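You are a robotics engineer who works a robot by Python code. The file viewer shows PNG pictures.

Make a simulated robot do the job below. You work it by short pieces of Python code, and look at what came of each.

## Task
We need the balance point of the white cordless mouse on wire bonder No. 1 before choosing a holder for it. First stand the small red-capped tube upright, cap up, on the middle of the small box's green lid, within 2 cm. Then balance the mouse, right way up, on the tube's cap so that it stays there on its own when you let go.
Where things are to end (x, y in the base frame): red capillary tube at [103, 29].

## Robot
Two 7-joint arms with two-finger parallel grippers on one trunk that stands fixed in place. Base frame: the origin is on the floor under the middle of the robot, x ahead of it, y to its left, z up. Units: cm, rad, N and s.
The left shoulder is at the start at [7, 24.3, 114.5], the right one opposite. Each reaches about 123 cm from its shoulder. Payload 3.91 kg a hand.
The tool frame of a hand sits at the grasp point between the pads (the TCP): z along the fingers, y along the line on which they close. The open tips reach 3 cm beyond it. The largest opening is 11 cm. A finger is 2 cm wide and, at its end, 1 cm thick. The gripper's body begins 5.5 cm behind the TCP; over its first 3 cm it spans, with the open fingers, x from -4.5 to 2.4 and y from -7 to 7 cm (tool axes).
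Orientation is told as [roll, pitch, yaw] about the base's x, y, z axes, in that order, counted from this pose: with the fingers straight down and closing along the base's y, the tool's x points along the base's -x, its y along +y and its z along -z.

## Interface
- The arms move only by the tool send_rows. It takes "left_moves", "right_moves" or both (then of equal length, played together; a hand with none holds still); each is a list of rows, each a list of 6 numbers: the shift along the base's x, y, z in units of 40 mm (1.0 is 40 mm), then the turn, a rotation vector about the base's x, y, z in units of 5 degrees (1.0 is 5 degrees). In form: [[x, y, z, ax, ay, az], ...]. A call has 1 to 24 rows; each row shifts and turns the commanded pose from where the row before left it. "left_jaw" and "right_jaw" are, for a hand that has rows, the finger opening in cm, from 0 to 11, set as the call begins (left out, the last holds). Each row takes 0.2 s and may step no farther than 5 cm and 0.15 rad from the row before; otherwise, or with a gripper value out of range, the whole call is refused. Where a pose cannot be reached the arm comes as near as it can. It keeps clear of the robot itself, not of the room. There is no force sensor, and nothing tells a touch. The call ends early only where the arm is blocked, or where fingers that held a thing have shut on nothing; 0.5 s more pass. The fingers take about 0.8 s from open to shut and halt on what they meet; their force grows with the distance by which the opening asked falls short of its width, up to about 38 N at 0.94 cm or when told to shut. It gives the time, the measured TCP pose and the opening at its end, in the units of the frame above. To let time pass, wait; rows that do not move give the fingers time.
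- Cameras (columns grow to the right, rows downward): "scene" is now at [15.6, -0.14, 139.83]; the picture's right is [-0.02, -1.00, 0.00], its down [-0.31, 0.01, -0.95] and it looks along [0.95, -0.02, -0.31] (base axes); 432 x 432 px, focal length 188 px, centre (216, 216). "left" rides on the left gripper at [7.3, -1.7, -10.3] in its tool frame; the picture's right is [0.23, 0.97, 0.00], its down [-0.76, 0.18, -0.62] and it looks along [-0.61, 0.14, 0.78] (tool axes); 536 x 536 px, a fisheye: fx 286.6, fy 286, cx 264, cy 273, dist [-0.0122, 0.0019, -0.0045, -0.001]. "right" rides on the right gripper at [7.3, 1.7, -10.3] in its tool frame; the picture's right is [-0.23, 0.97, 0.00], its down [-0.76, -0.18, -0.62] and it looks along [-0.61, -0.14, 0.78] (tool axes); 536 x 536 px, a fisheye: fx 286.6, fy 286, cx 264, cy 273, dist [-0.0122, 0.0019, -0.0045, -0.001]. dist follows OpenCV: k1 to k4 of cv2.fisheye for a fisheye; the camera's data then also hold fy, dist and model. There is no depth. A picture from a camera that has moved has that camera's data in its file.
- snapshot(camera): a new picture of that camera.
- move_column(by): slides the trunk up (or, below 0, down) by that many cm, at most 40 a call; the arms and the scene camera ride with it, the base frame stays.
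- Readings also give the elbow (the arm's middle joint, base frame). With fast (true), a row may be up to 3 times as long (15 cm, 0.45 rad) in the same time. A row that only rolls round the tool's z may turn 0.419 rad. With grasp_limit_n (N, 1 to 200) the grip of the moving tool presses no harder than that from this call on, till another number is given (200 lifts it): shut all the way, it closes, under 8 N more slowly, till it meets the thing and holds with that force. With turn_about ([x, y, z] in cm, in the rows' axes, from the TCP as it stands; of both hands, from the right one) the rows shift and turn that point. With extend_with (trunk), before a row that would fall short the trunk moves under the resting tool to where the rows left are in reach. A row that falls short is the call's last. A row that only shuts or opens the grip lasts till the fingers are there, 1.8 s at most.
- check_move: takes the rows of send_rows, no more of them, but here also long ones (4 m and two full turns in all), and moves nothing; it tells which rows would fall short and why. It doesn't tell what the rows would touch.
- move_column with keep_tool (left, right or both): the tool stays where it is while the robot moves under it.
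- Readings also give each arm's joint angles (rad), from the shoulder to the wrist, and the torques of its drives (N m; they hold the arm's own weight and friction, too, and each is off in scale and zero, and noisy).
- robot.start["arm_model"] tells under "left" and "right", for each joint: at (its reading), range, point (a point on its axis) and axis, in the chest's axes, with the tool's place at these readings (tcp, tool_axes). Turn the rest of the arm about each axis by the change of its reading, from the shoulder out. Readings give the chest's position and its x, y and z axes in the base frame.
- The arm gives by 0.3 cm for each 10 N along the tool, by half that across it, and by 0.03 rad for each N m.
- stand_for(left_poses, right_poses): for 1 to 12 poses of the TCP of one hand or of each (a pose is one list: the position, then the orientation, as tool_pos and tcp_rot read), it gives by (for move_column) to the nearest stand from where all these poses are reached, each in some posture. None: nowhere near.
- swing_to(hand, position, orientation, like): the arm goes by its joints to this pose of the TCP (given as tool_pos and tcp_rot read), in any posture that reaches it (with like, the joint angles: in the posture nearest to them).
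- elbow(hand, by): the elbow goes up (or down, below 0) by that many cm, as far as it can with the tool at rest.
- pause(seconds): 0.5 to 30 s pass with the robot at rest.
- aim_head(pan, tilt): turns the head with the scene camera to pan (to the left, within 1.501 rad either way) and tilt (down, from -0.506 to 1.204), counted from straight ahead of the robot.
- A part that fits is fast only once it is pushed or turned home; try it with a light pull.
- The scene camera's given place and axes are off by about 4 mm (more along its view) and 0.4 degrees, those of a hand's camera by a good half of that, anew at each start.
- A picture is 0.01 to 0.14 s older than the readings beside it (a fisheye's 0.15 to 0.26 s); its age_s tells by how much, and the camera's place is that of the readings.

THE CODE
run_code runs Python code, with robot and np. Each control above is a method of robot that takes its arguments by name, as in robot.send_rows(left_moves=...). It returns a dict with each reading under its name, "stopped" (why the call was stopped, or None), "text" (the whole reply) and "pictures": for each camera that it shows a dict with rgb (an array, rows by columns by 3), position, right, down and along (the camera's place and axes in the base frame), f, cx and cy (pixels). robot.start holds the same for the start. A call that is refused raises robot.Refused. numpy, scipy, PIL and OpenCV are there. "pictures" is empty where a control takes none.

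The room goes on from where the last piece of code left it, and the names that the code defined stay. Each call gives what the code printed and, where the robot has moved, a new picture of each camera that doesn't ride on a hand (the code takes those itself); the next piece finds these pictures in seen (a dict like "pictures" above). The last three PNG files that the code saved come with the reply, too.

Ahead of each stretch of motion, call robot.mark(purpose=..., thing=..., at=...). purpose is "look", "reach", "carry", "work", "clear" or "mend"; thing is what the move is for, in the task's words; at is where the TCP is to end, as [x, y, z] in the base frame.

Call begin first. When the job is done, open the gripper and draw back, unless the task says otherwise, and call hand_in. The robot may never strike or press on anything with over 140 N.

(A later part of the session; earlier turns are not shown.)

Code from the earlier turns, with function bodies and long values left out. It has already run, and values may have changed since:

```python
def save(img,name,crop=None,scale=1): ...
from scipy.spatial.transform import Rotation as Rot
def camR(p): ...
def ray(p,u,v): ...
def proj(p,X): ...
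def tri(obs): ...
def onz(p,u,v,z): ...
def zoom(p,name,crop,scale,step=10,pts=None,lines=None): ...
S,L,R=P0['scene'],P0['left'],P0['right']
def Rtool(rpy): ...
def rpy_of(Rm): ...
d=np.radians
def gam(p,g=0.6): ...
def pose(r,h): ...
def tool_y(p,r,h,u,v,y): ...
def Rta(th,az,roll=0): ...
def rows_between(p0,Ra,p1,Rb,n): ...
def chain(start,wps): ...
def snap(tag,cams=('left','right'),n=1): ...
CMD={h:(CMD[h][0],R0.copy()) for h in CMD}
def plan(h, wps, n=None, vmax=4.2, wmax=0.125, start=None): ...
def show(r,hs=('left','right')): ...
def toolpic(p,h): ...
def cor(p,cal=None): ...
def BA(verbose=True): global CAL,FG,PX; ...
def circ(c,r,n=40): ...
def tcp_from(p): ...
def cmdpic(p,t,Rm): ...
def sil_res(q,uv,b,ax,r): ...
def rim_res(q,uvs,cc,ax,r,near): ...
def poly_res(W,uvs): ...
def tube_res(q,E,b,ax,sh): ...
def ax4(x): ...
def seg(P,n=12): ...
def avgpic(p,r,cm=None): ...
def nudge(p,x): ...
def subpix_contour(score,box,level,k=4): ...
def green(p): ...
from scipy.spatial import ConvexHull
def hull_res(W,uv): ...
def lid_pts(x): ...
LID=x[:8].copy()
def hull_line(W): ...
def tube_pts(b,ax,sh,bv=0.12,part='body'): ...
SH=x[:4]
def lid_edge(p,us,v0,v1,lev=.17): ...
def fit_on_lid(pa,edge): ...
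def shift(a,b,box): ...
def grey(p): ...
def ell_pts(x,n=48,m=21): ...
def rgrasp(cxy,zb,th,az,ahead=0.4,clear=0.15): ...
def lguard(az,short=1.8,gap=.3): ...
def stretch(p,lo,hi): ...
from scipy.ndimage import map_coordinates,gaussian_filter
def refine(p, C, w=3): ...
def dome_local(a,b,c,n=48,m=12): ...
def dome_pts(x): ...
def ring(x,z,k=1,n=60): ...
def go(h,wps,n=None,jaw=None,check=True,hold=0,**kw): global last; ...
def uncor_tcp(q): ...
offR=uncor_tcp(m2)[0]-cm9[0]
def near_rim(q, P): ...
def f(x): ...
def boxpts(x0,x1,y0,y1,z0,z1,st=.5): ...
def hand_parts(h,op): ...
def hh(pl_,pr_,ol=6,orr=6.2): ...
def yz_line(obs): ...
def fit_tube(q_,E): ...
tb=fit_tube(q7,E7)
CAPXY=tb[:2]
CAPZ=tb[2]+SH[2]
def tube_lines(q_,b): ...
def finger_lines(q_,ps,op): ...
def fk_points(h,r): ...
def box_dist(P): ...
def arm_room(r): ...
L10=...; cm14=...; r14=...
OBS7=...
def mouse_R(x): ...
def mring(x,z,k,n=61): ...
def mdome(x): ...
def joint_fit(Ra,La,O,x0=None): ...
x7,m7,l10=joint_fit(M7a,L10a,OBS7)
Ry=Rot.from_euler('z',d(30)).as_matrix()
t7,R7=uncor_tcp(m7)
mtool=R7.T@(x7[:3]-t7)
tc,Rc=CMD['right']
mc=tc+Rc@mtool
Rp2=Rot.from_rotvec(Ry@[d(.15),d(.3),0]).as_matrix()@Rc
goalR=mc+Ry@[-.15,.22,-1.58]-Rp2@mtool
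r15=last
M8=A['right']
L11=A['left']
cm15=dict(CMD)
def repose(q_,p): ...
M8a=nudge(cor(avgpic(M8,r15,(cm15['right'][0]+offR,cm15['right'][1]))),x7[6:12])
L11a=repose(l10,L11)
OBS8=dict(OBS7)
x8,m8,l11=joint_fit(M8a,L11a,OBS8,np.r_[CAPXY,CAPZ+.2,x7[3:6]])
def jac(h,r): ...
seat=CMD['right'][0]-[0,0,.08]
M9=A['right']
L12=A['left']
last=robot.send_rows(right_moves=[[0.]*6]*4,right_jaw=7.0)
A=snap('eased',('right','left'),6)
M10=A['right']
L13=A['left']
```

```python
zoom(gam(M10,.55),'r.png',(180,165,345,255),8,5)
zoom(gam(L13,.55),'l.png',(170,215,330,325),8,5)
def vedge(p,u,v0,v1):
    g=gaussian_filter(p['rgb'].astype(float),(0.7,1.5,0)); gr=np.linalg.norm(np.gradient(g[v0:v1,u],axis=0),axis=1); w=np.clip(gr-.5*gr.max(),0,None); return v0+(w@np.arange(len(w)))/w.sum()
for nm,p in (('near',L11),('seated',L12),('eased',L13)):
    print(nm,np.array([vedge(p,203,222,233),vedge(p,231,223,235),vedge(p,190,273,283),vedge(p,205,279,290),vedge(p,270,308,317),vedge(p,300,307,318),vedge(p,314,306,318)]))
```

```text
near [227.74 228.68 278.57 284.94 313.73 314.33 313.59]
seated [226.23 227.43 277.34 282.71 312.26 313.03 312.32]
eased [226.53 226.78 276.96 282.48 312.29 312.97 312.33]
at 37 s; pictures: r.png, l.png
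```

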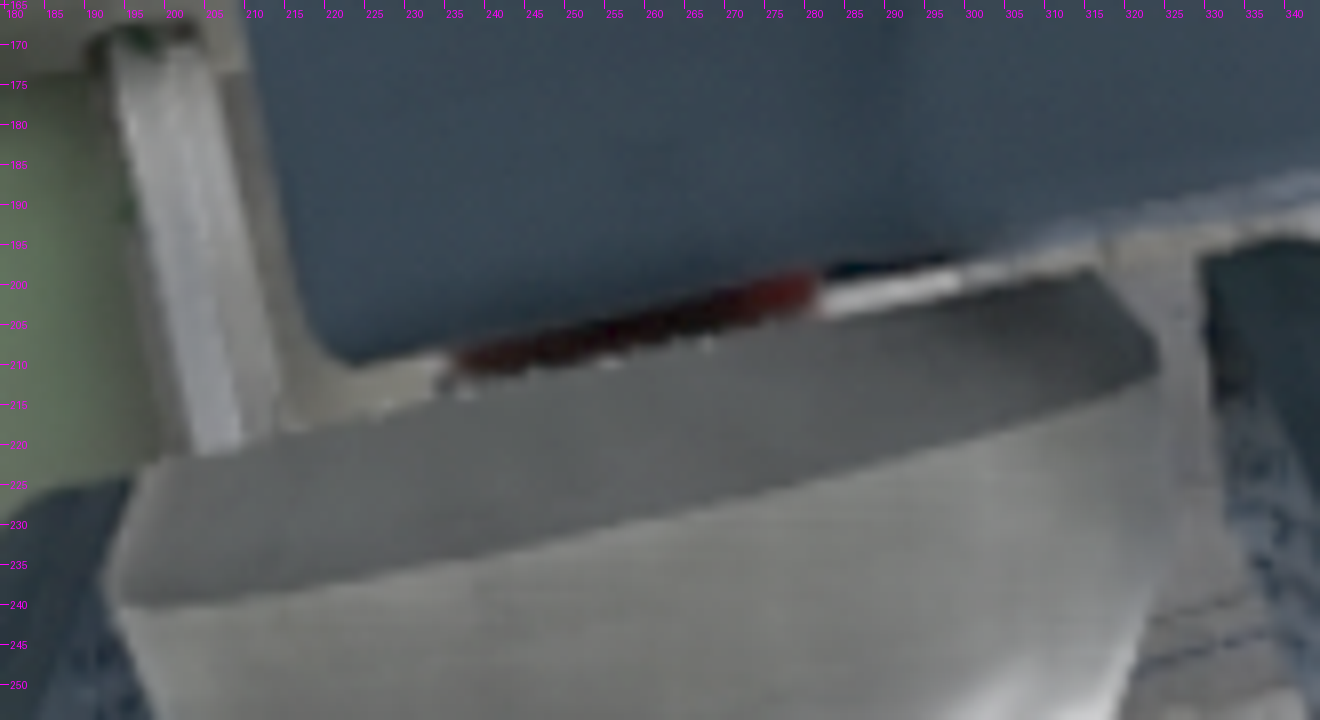

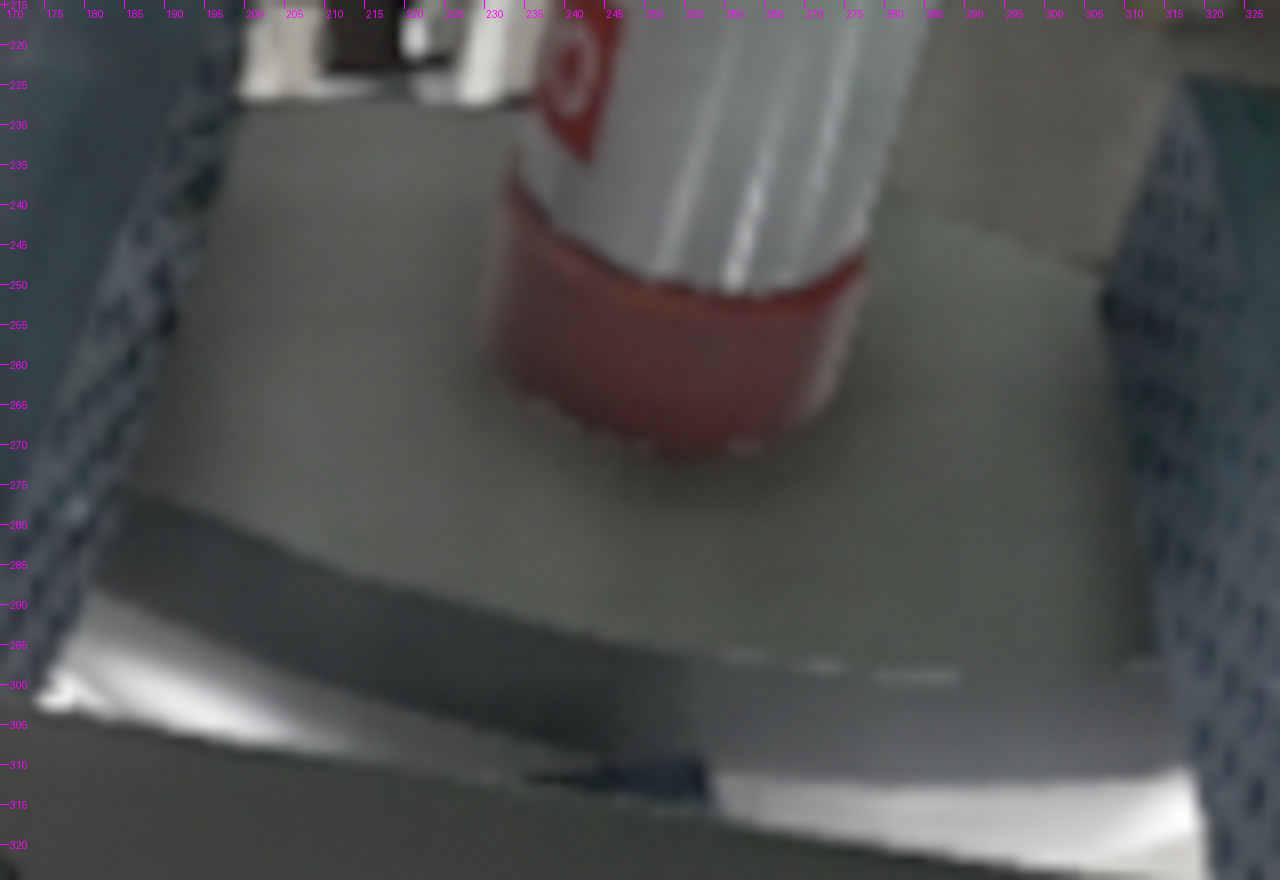

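```python
f30=np.array([np.cos(d(30)),np.sin(d(30)),0])
outR=seat-f30*13+[0,0,9]
robot.mark(purpose='clear',thing='white cordless mouse',at=[float(x) for x in outR])
go('right',[(outR,Rp2)],n=9,jaw=8.6)
print('axis to console',arm_room(last))
A=snap('right clear',('right','left'),4); L14=A['left']; M11=A['right']
ed=lambda p:np.array([vedge(p,203,222,233),vedge(p,190,273,283),vedge(p,205,279,290),vedge(p,300,307,318),vedge(p,314,306,318)])
dv=ed(L14)-ed(L13); print(dv)
save(np.hstack([gam(M11,.7)['rgb'],gam(L14,.7)['rgb']]),'s.png',None,1.5)
if np.ptp(dv)<2:
    tl,Rl=CMD['left']; outL=tl-Rl[:,2]*12+[0,0,1.5]
    robot.mark(purpose='clear',thing='small red-capped tube',at=[float(x) for x in outL])
    go('left',[(tl-Rl[:,2]*.6+[0,0,-.45],Rl),(tl-Rl[:,2]*5.5+[0,0,-.6],Rl),(outL,Rl)],n=10,hold=1)
    A=snap('both clear',('right','left'),4); r18=last
    for k in A: A[k]['cam']=k
    L15=A['left']; M12=A['right']
    save(gam(M12,.8)['rgb'][::-1,::-1],'r.png',None,2); save(gam(L15,.8)['rgb'][::-1,::-1],'l.png',None,2)
```

```text
9 rows
t 39.7 stopped None
right [90.25, 21.04, 102.33] [0.006, -1.134, 0.513] open 8.64 cmd [ 90.54  21.12 102.13] [0.006, -1.129, 0.518] 
  q [1.716, 0.26, -1.81, 1.641, 0.52, -0.815, 1.456] elbow [59.76, -34.77, 121.36] tq [34.33, 0.2, 23.0, -1.8, -0.94, 0.23, 0.01]
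axis to console 15.306169149574192
[0.25 0.22 1.35 0.71 0.43]
11 rows
t 42.2 stopped None
left [96.72, 40.64, 91.23] [0.037, -1.569, -1.114] open 5.98 cmd [96.88 40.62 91.19] [-1.082, -1.571, 0.0] 
  q [1.52, 0.948, -1.941, 1.239, 0.468, 0.874, 1.031] elbow [41.27, 66.1, 111.49] tq [41.55, 4.03, 23.64, -1.06, 0.41, 0.18, 0.04]
at 42 s; pictures: scene, s.png, r.png, l.png
```

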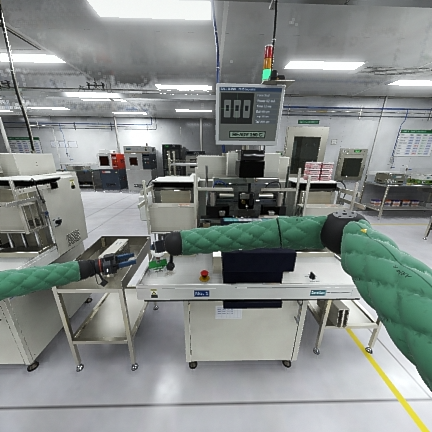

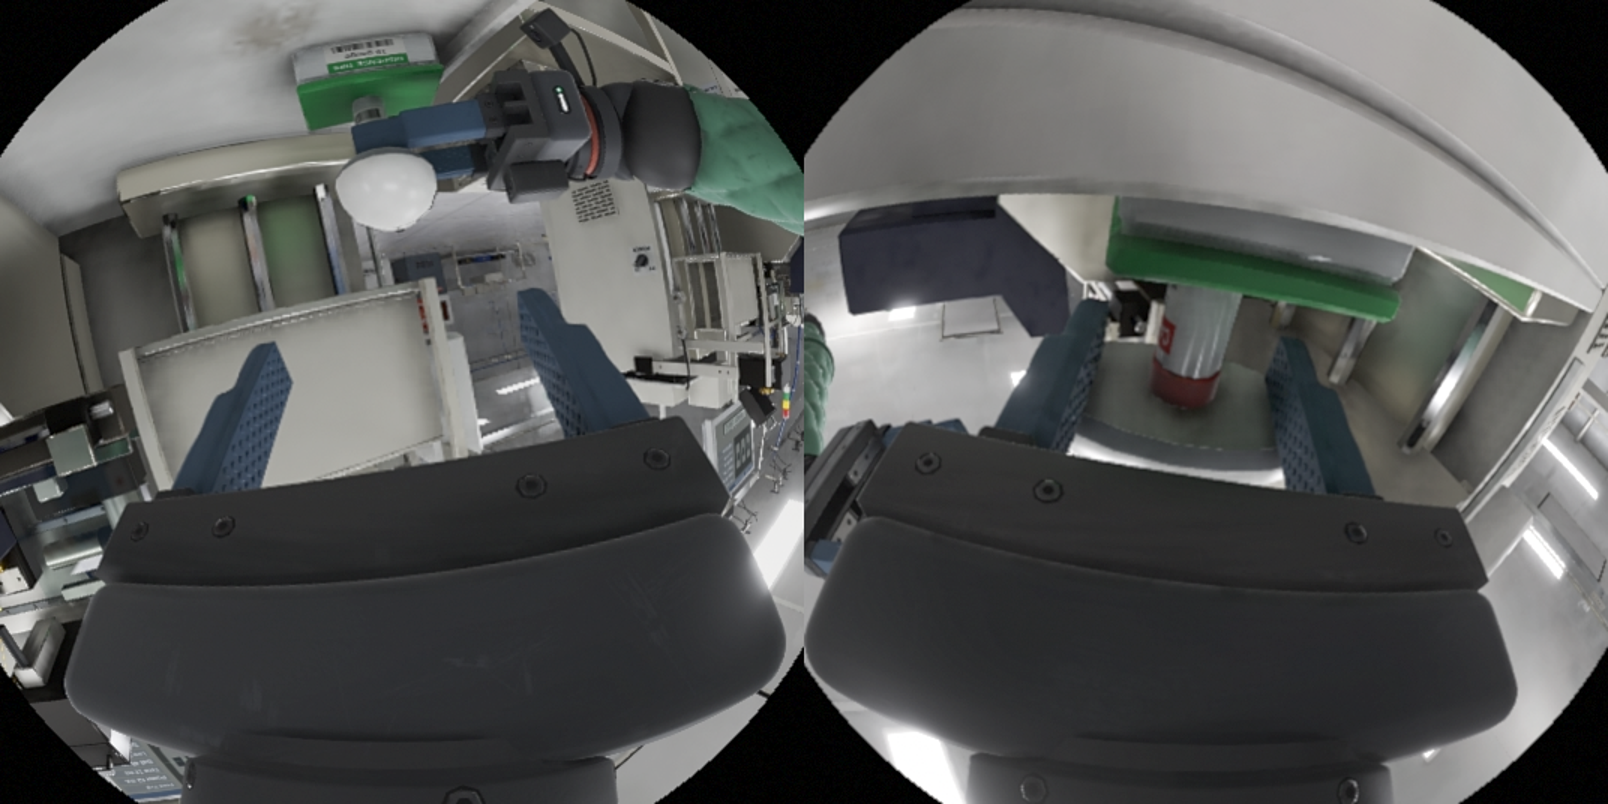

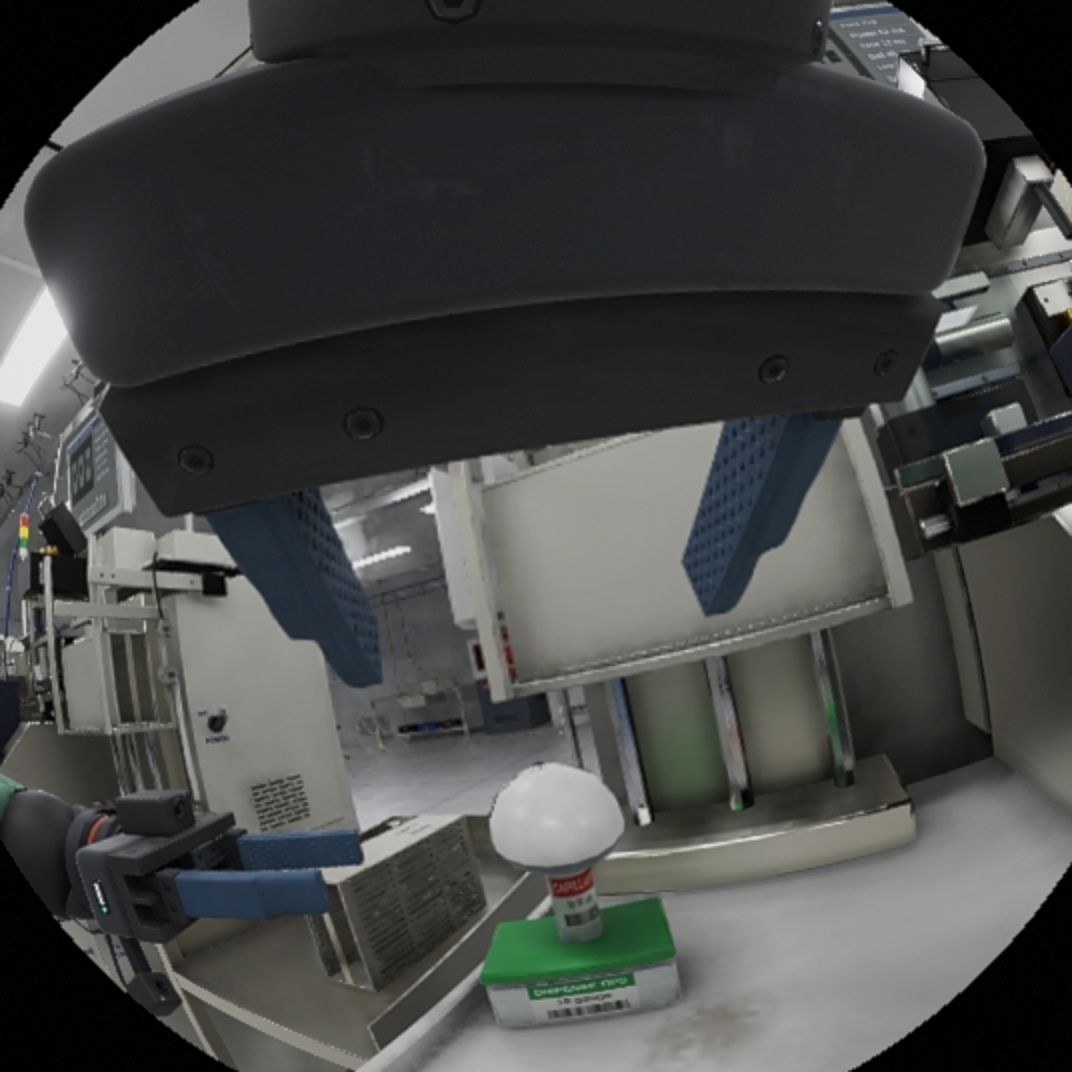

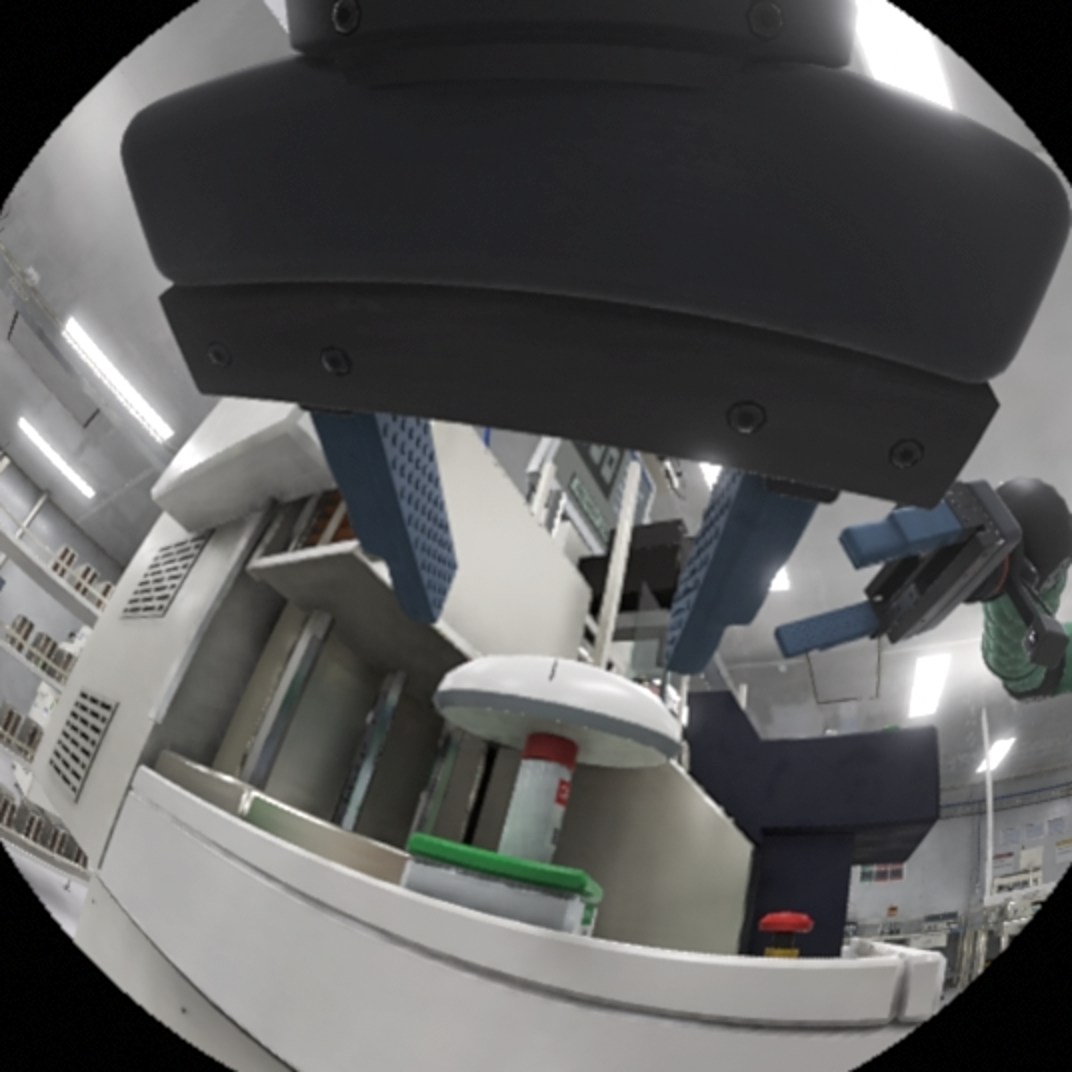

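```python
last=robot.pause(seconds=5)
A=snap('final',('right','left','scene'),4)
for k in A: A[k]['cam']=k
Lf,Mf=A['left'],A['right']
for nm,box in (('mouse end A',(190,150,235,205)),('mouse end B',(280,160,322,210)),('tube',(245,110,288,168)),('lid',(235,80,335,122))):
    print(nm,shift(L15,Lf,box))
print('right view mouse',shift(M12,Mf,(218,95,296,160)),'lid',shift(M12,Mf,(195,25,298,88)))
qf=cor(avgpic(Mf,last))
cl=subpix_contour(green(Mf),(193,42,299,90),.25); cl=cl[ConvexHull(cl).vertices]; cl=cl[cl[:,1]>58-(cl[:,0]-198)*.15]
qf=fit_on_lid(avgpic(Mf,last),cl)
print('tube',tb[:2],'lid middle',LID[:2],'off',np.linalg.norm(tb[:2]-LID[:2]),'from [103,29]',np.linalg.norm(tb[:2]-[103,29]))
zoom(gam(Mf,.8),'r.png',(185,15,310,165),7,10,lines=[hull_line(proj(qf,lid_pts(LID))),proj(qf,circ(np.r_[tb[:2],LID[2]],SH[0]))],pts=proj(qf,[LID[:3]]))
save(gam(Lf,.8)['rgb'][55:225,170:350][::-1,::-1],'l.png',None,5)
save(np.hstack([S['rgb'][40:300,130:330],A['scene']['rgb'][40:300,130:330]]),'s.png',None,3)
```

```text
mouse end A (array([0.15, 0.21], dtype=float32), 0.9933346480236338)
mouse end B (array([0.4 , 0.33], dtype=float32), 0.9946294607966265)
tube (array([0.36, 0.27], dtype=float32), 0.9939907672172625)
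lid (array([0.23, 0.3 ], dtype=float32), 0.9912111443662419)
right view mouse (array([-0.08,  0.02], dtype=float32), 0.999367159630978) lid (array([-0.09,  0.03], dtype=float32), 0.9984335262906864)
nudge [ 0.07 -0.   -0.1  -0.11  0.02 -0.1 ] [-0.2 -0.4 -0.4 -0.7 -0.7 -0.1 -0.   0.3  0.6  0.8  0.8  0.5 -0.1  0.   0.1  0.1 -0.   0.4  0.4  0.4  0.3  0.2  0.2  0.2  0.1  0.2  0.2]
tube [103.4   28.36] lid middle [103.12  28.73] off 0.4605979145572934 from [103,29] 0.7520055169764907
at 47 s; pictures: scene, r.png, l.png, s.png
```

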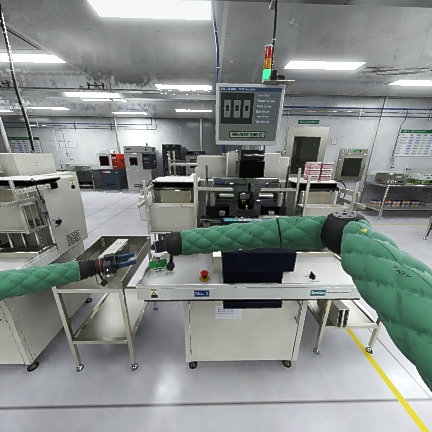

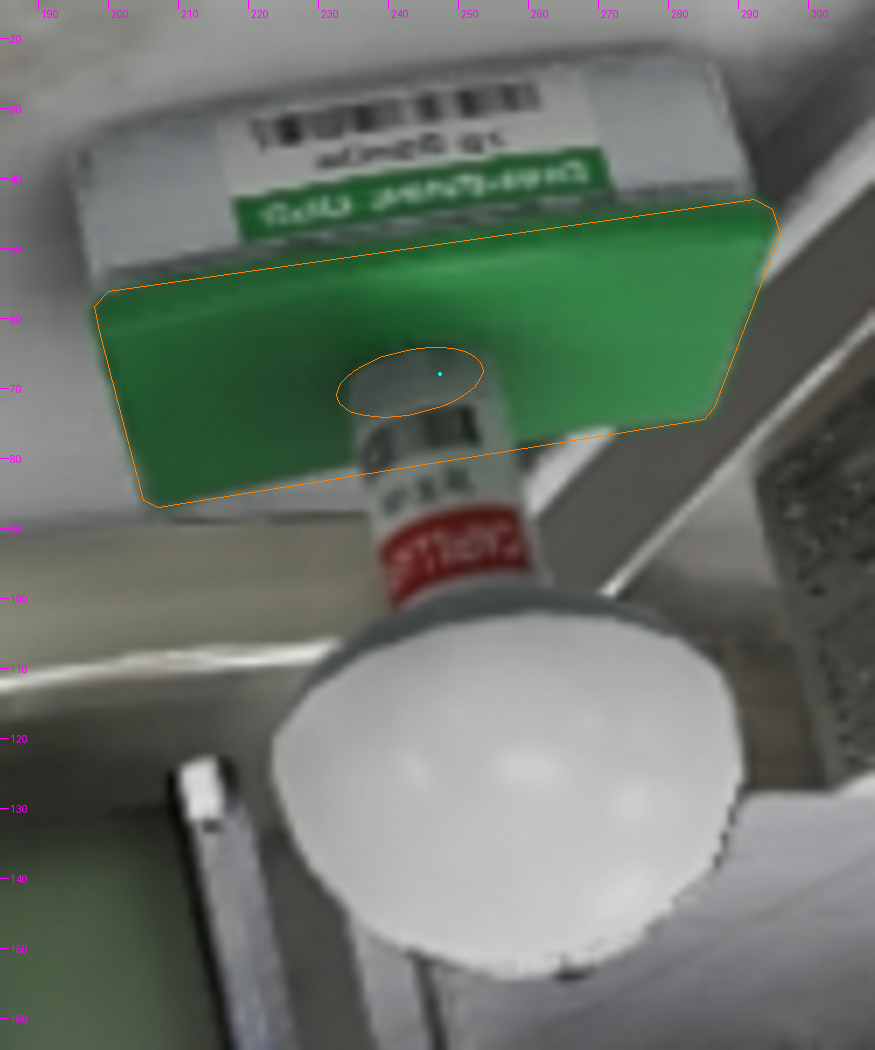

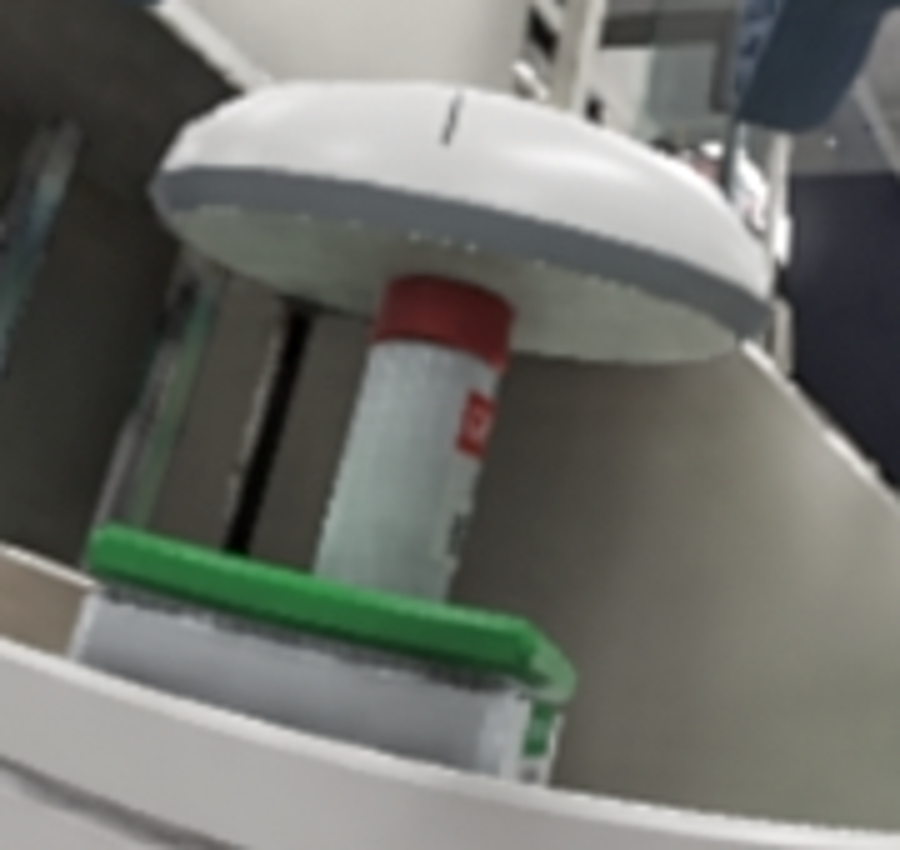

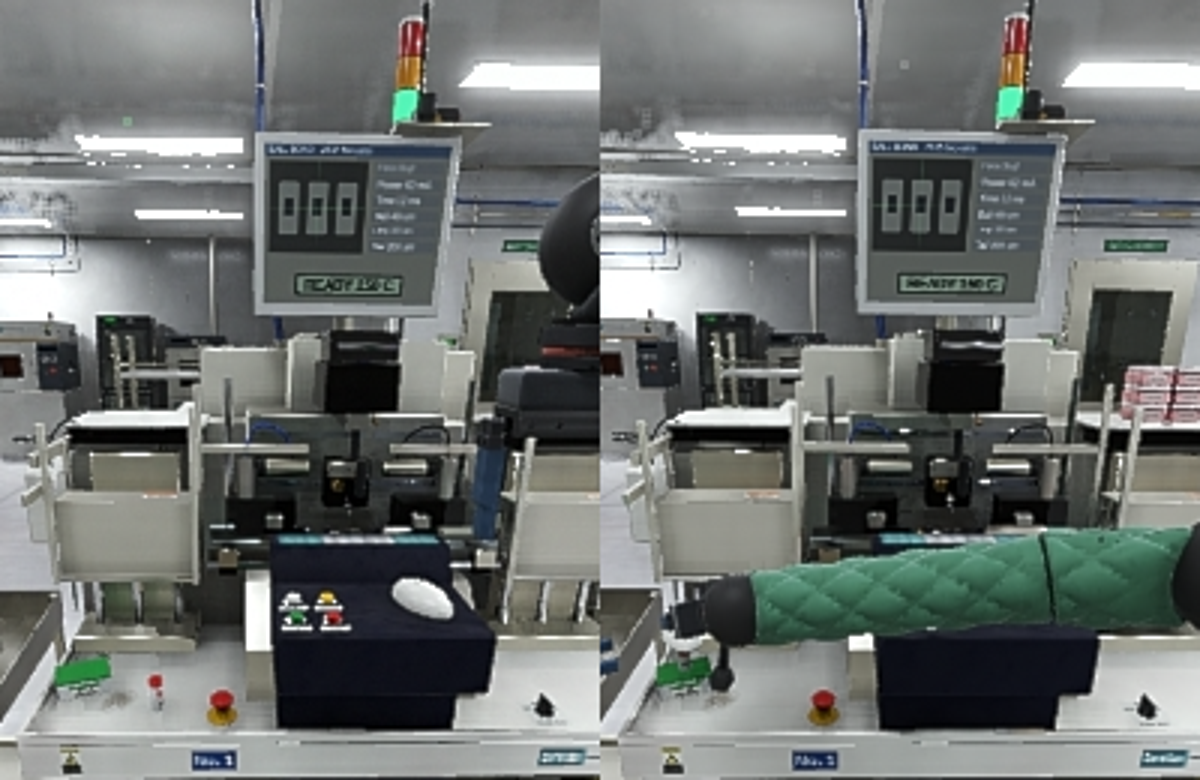

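Request:
hand_in()

```text
Handed in.
```

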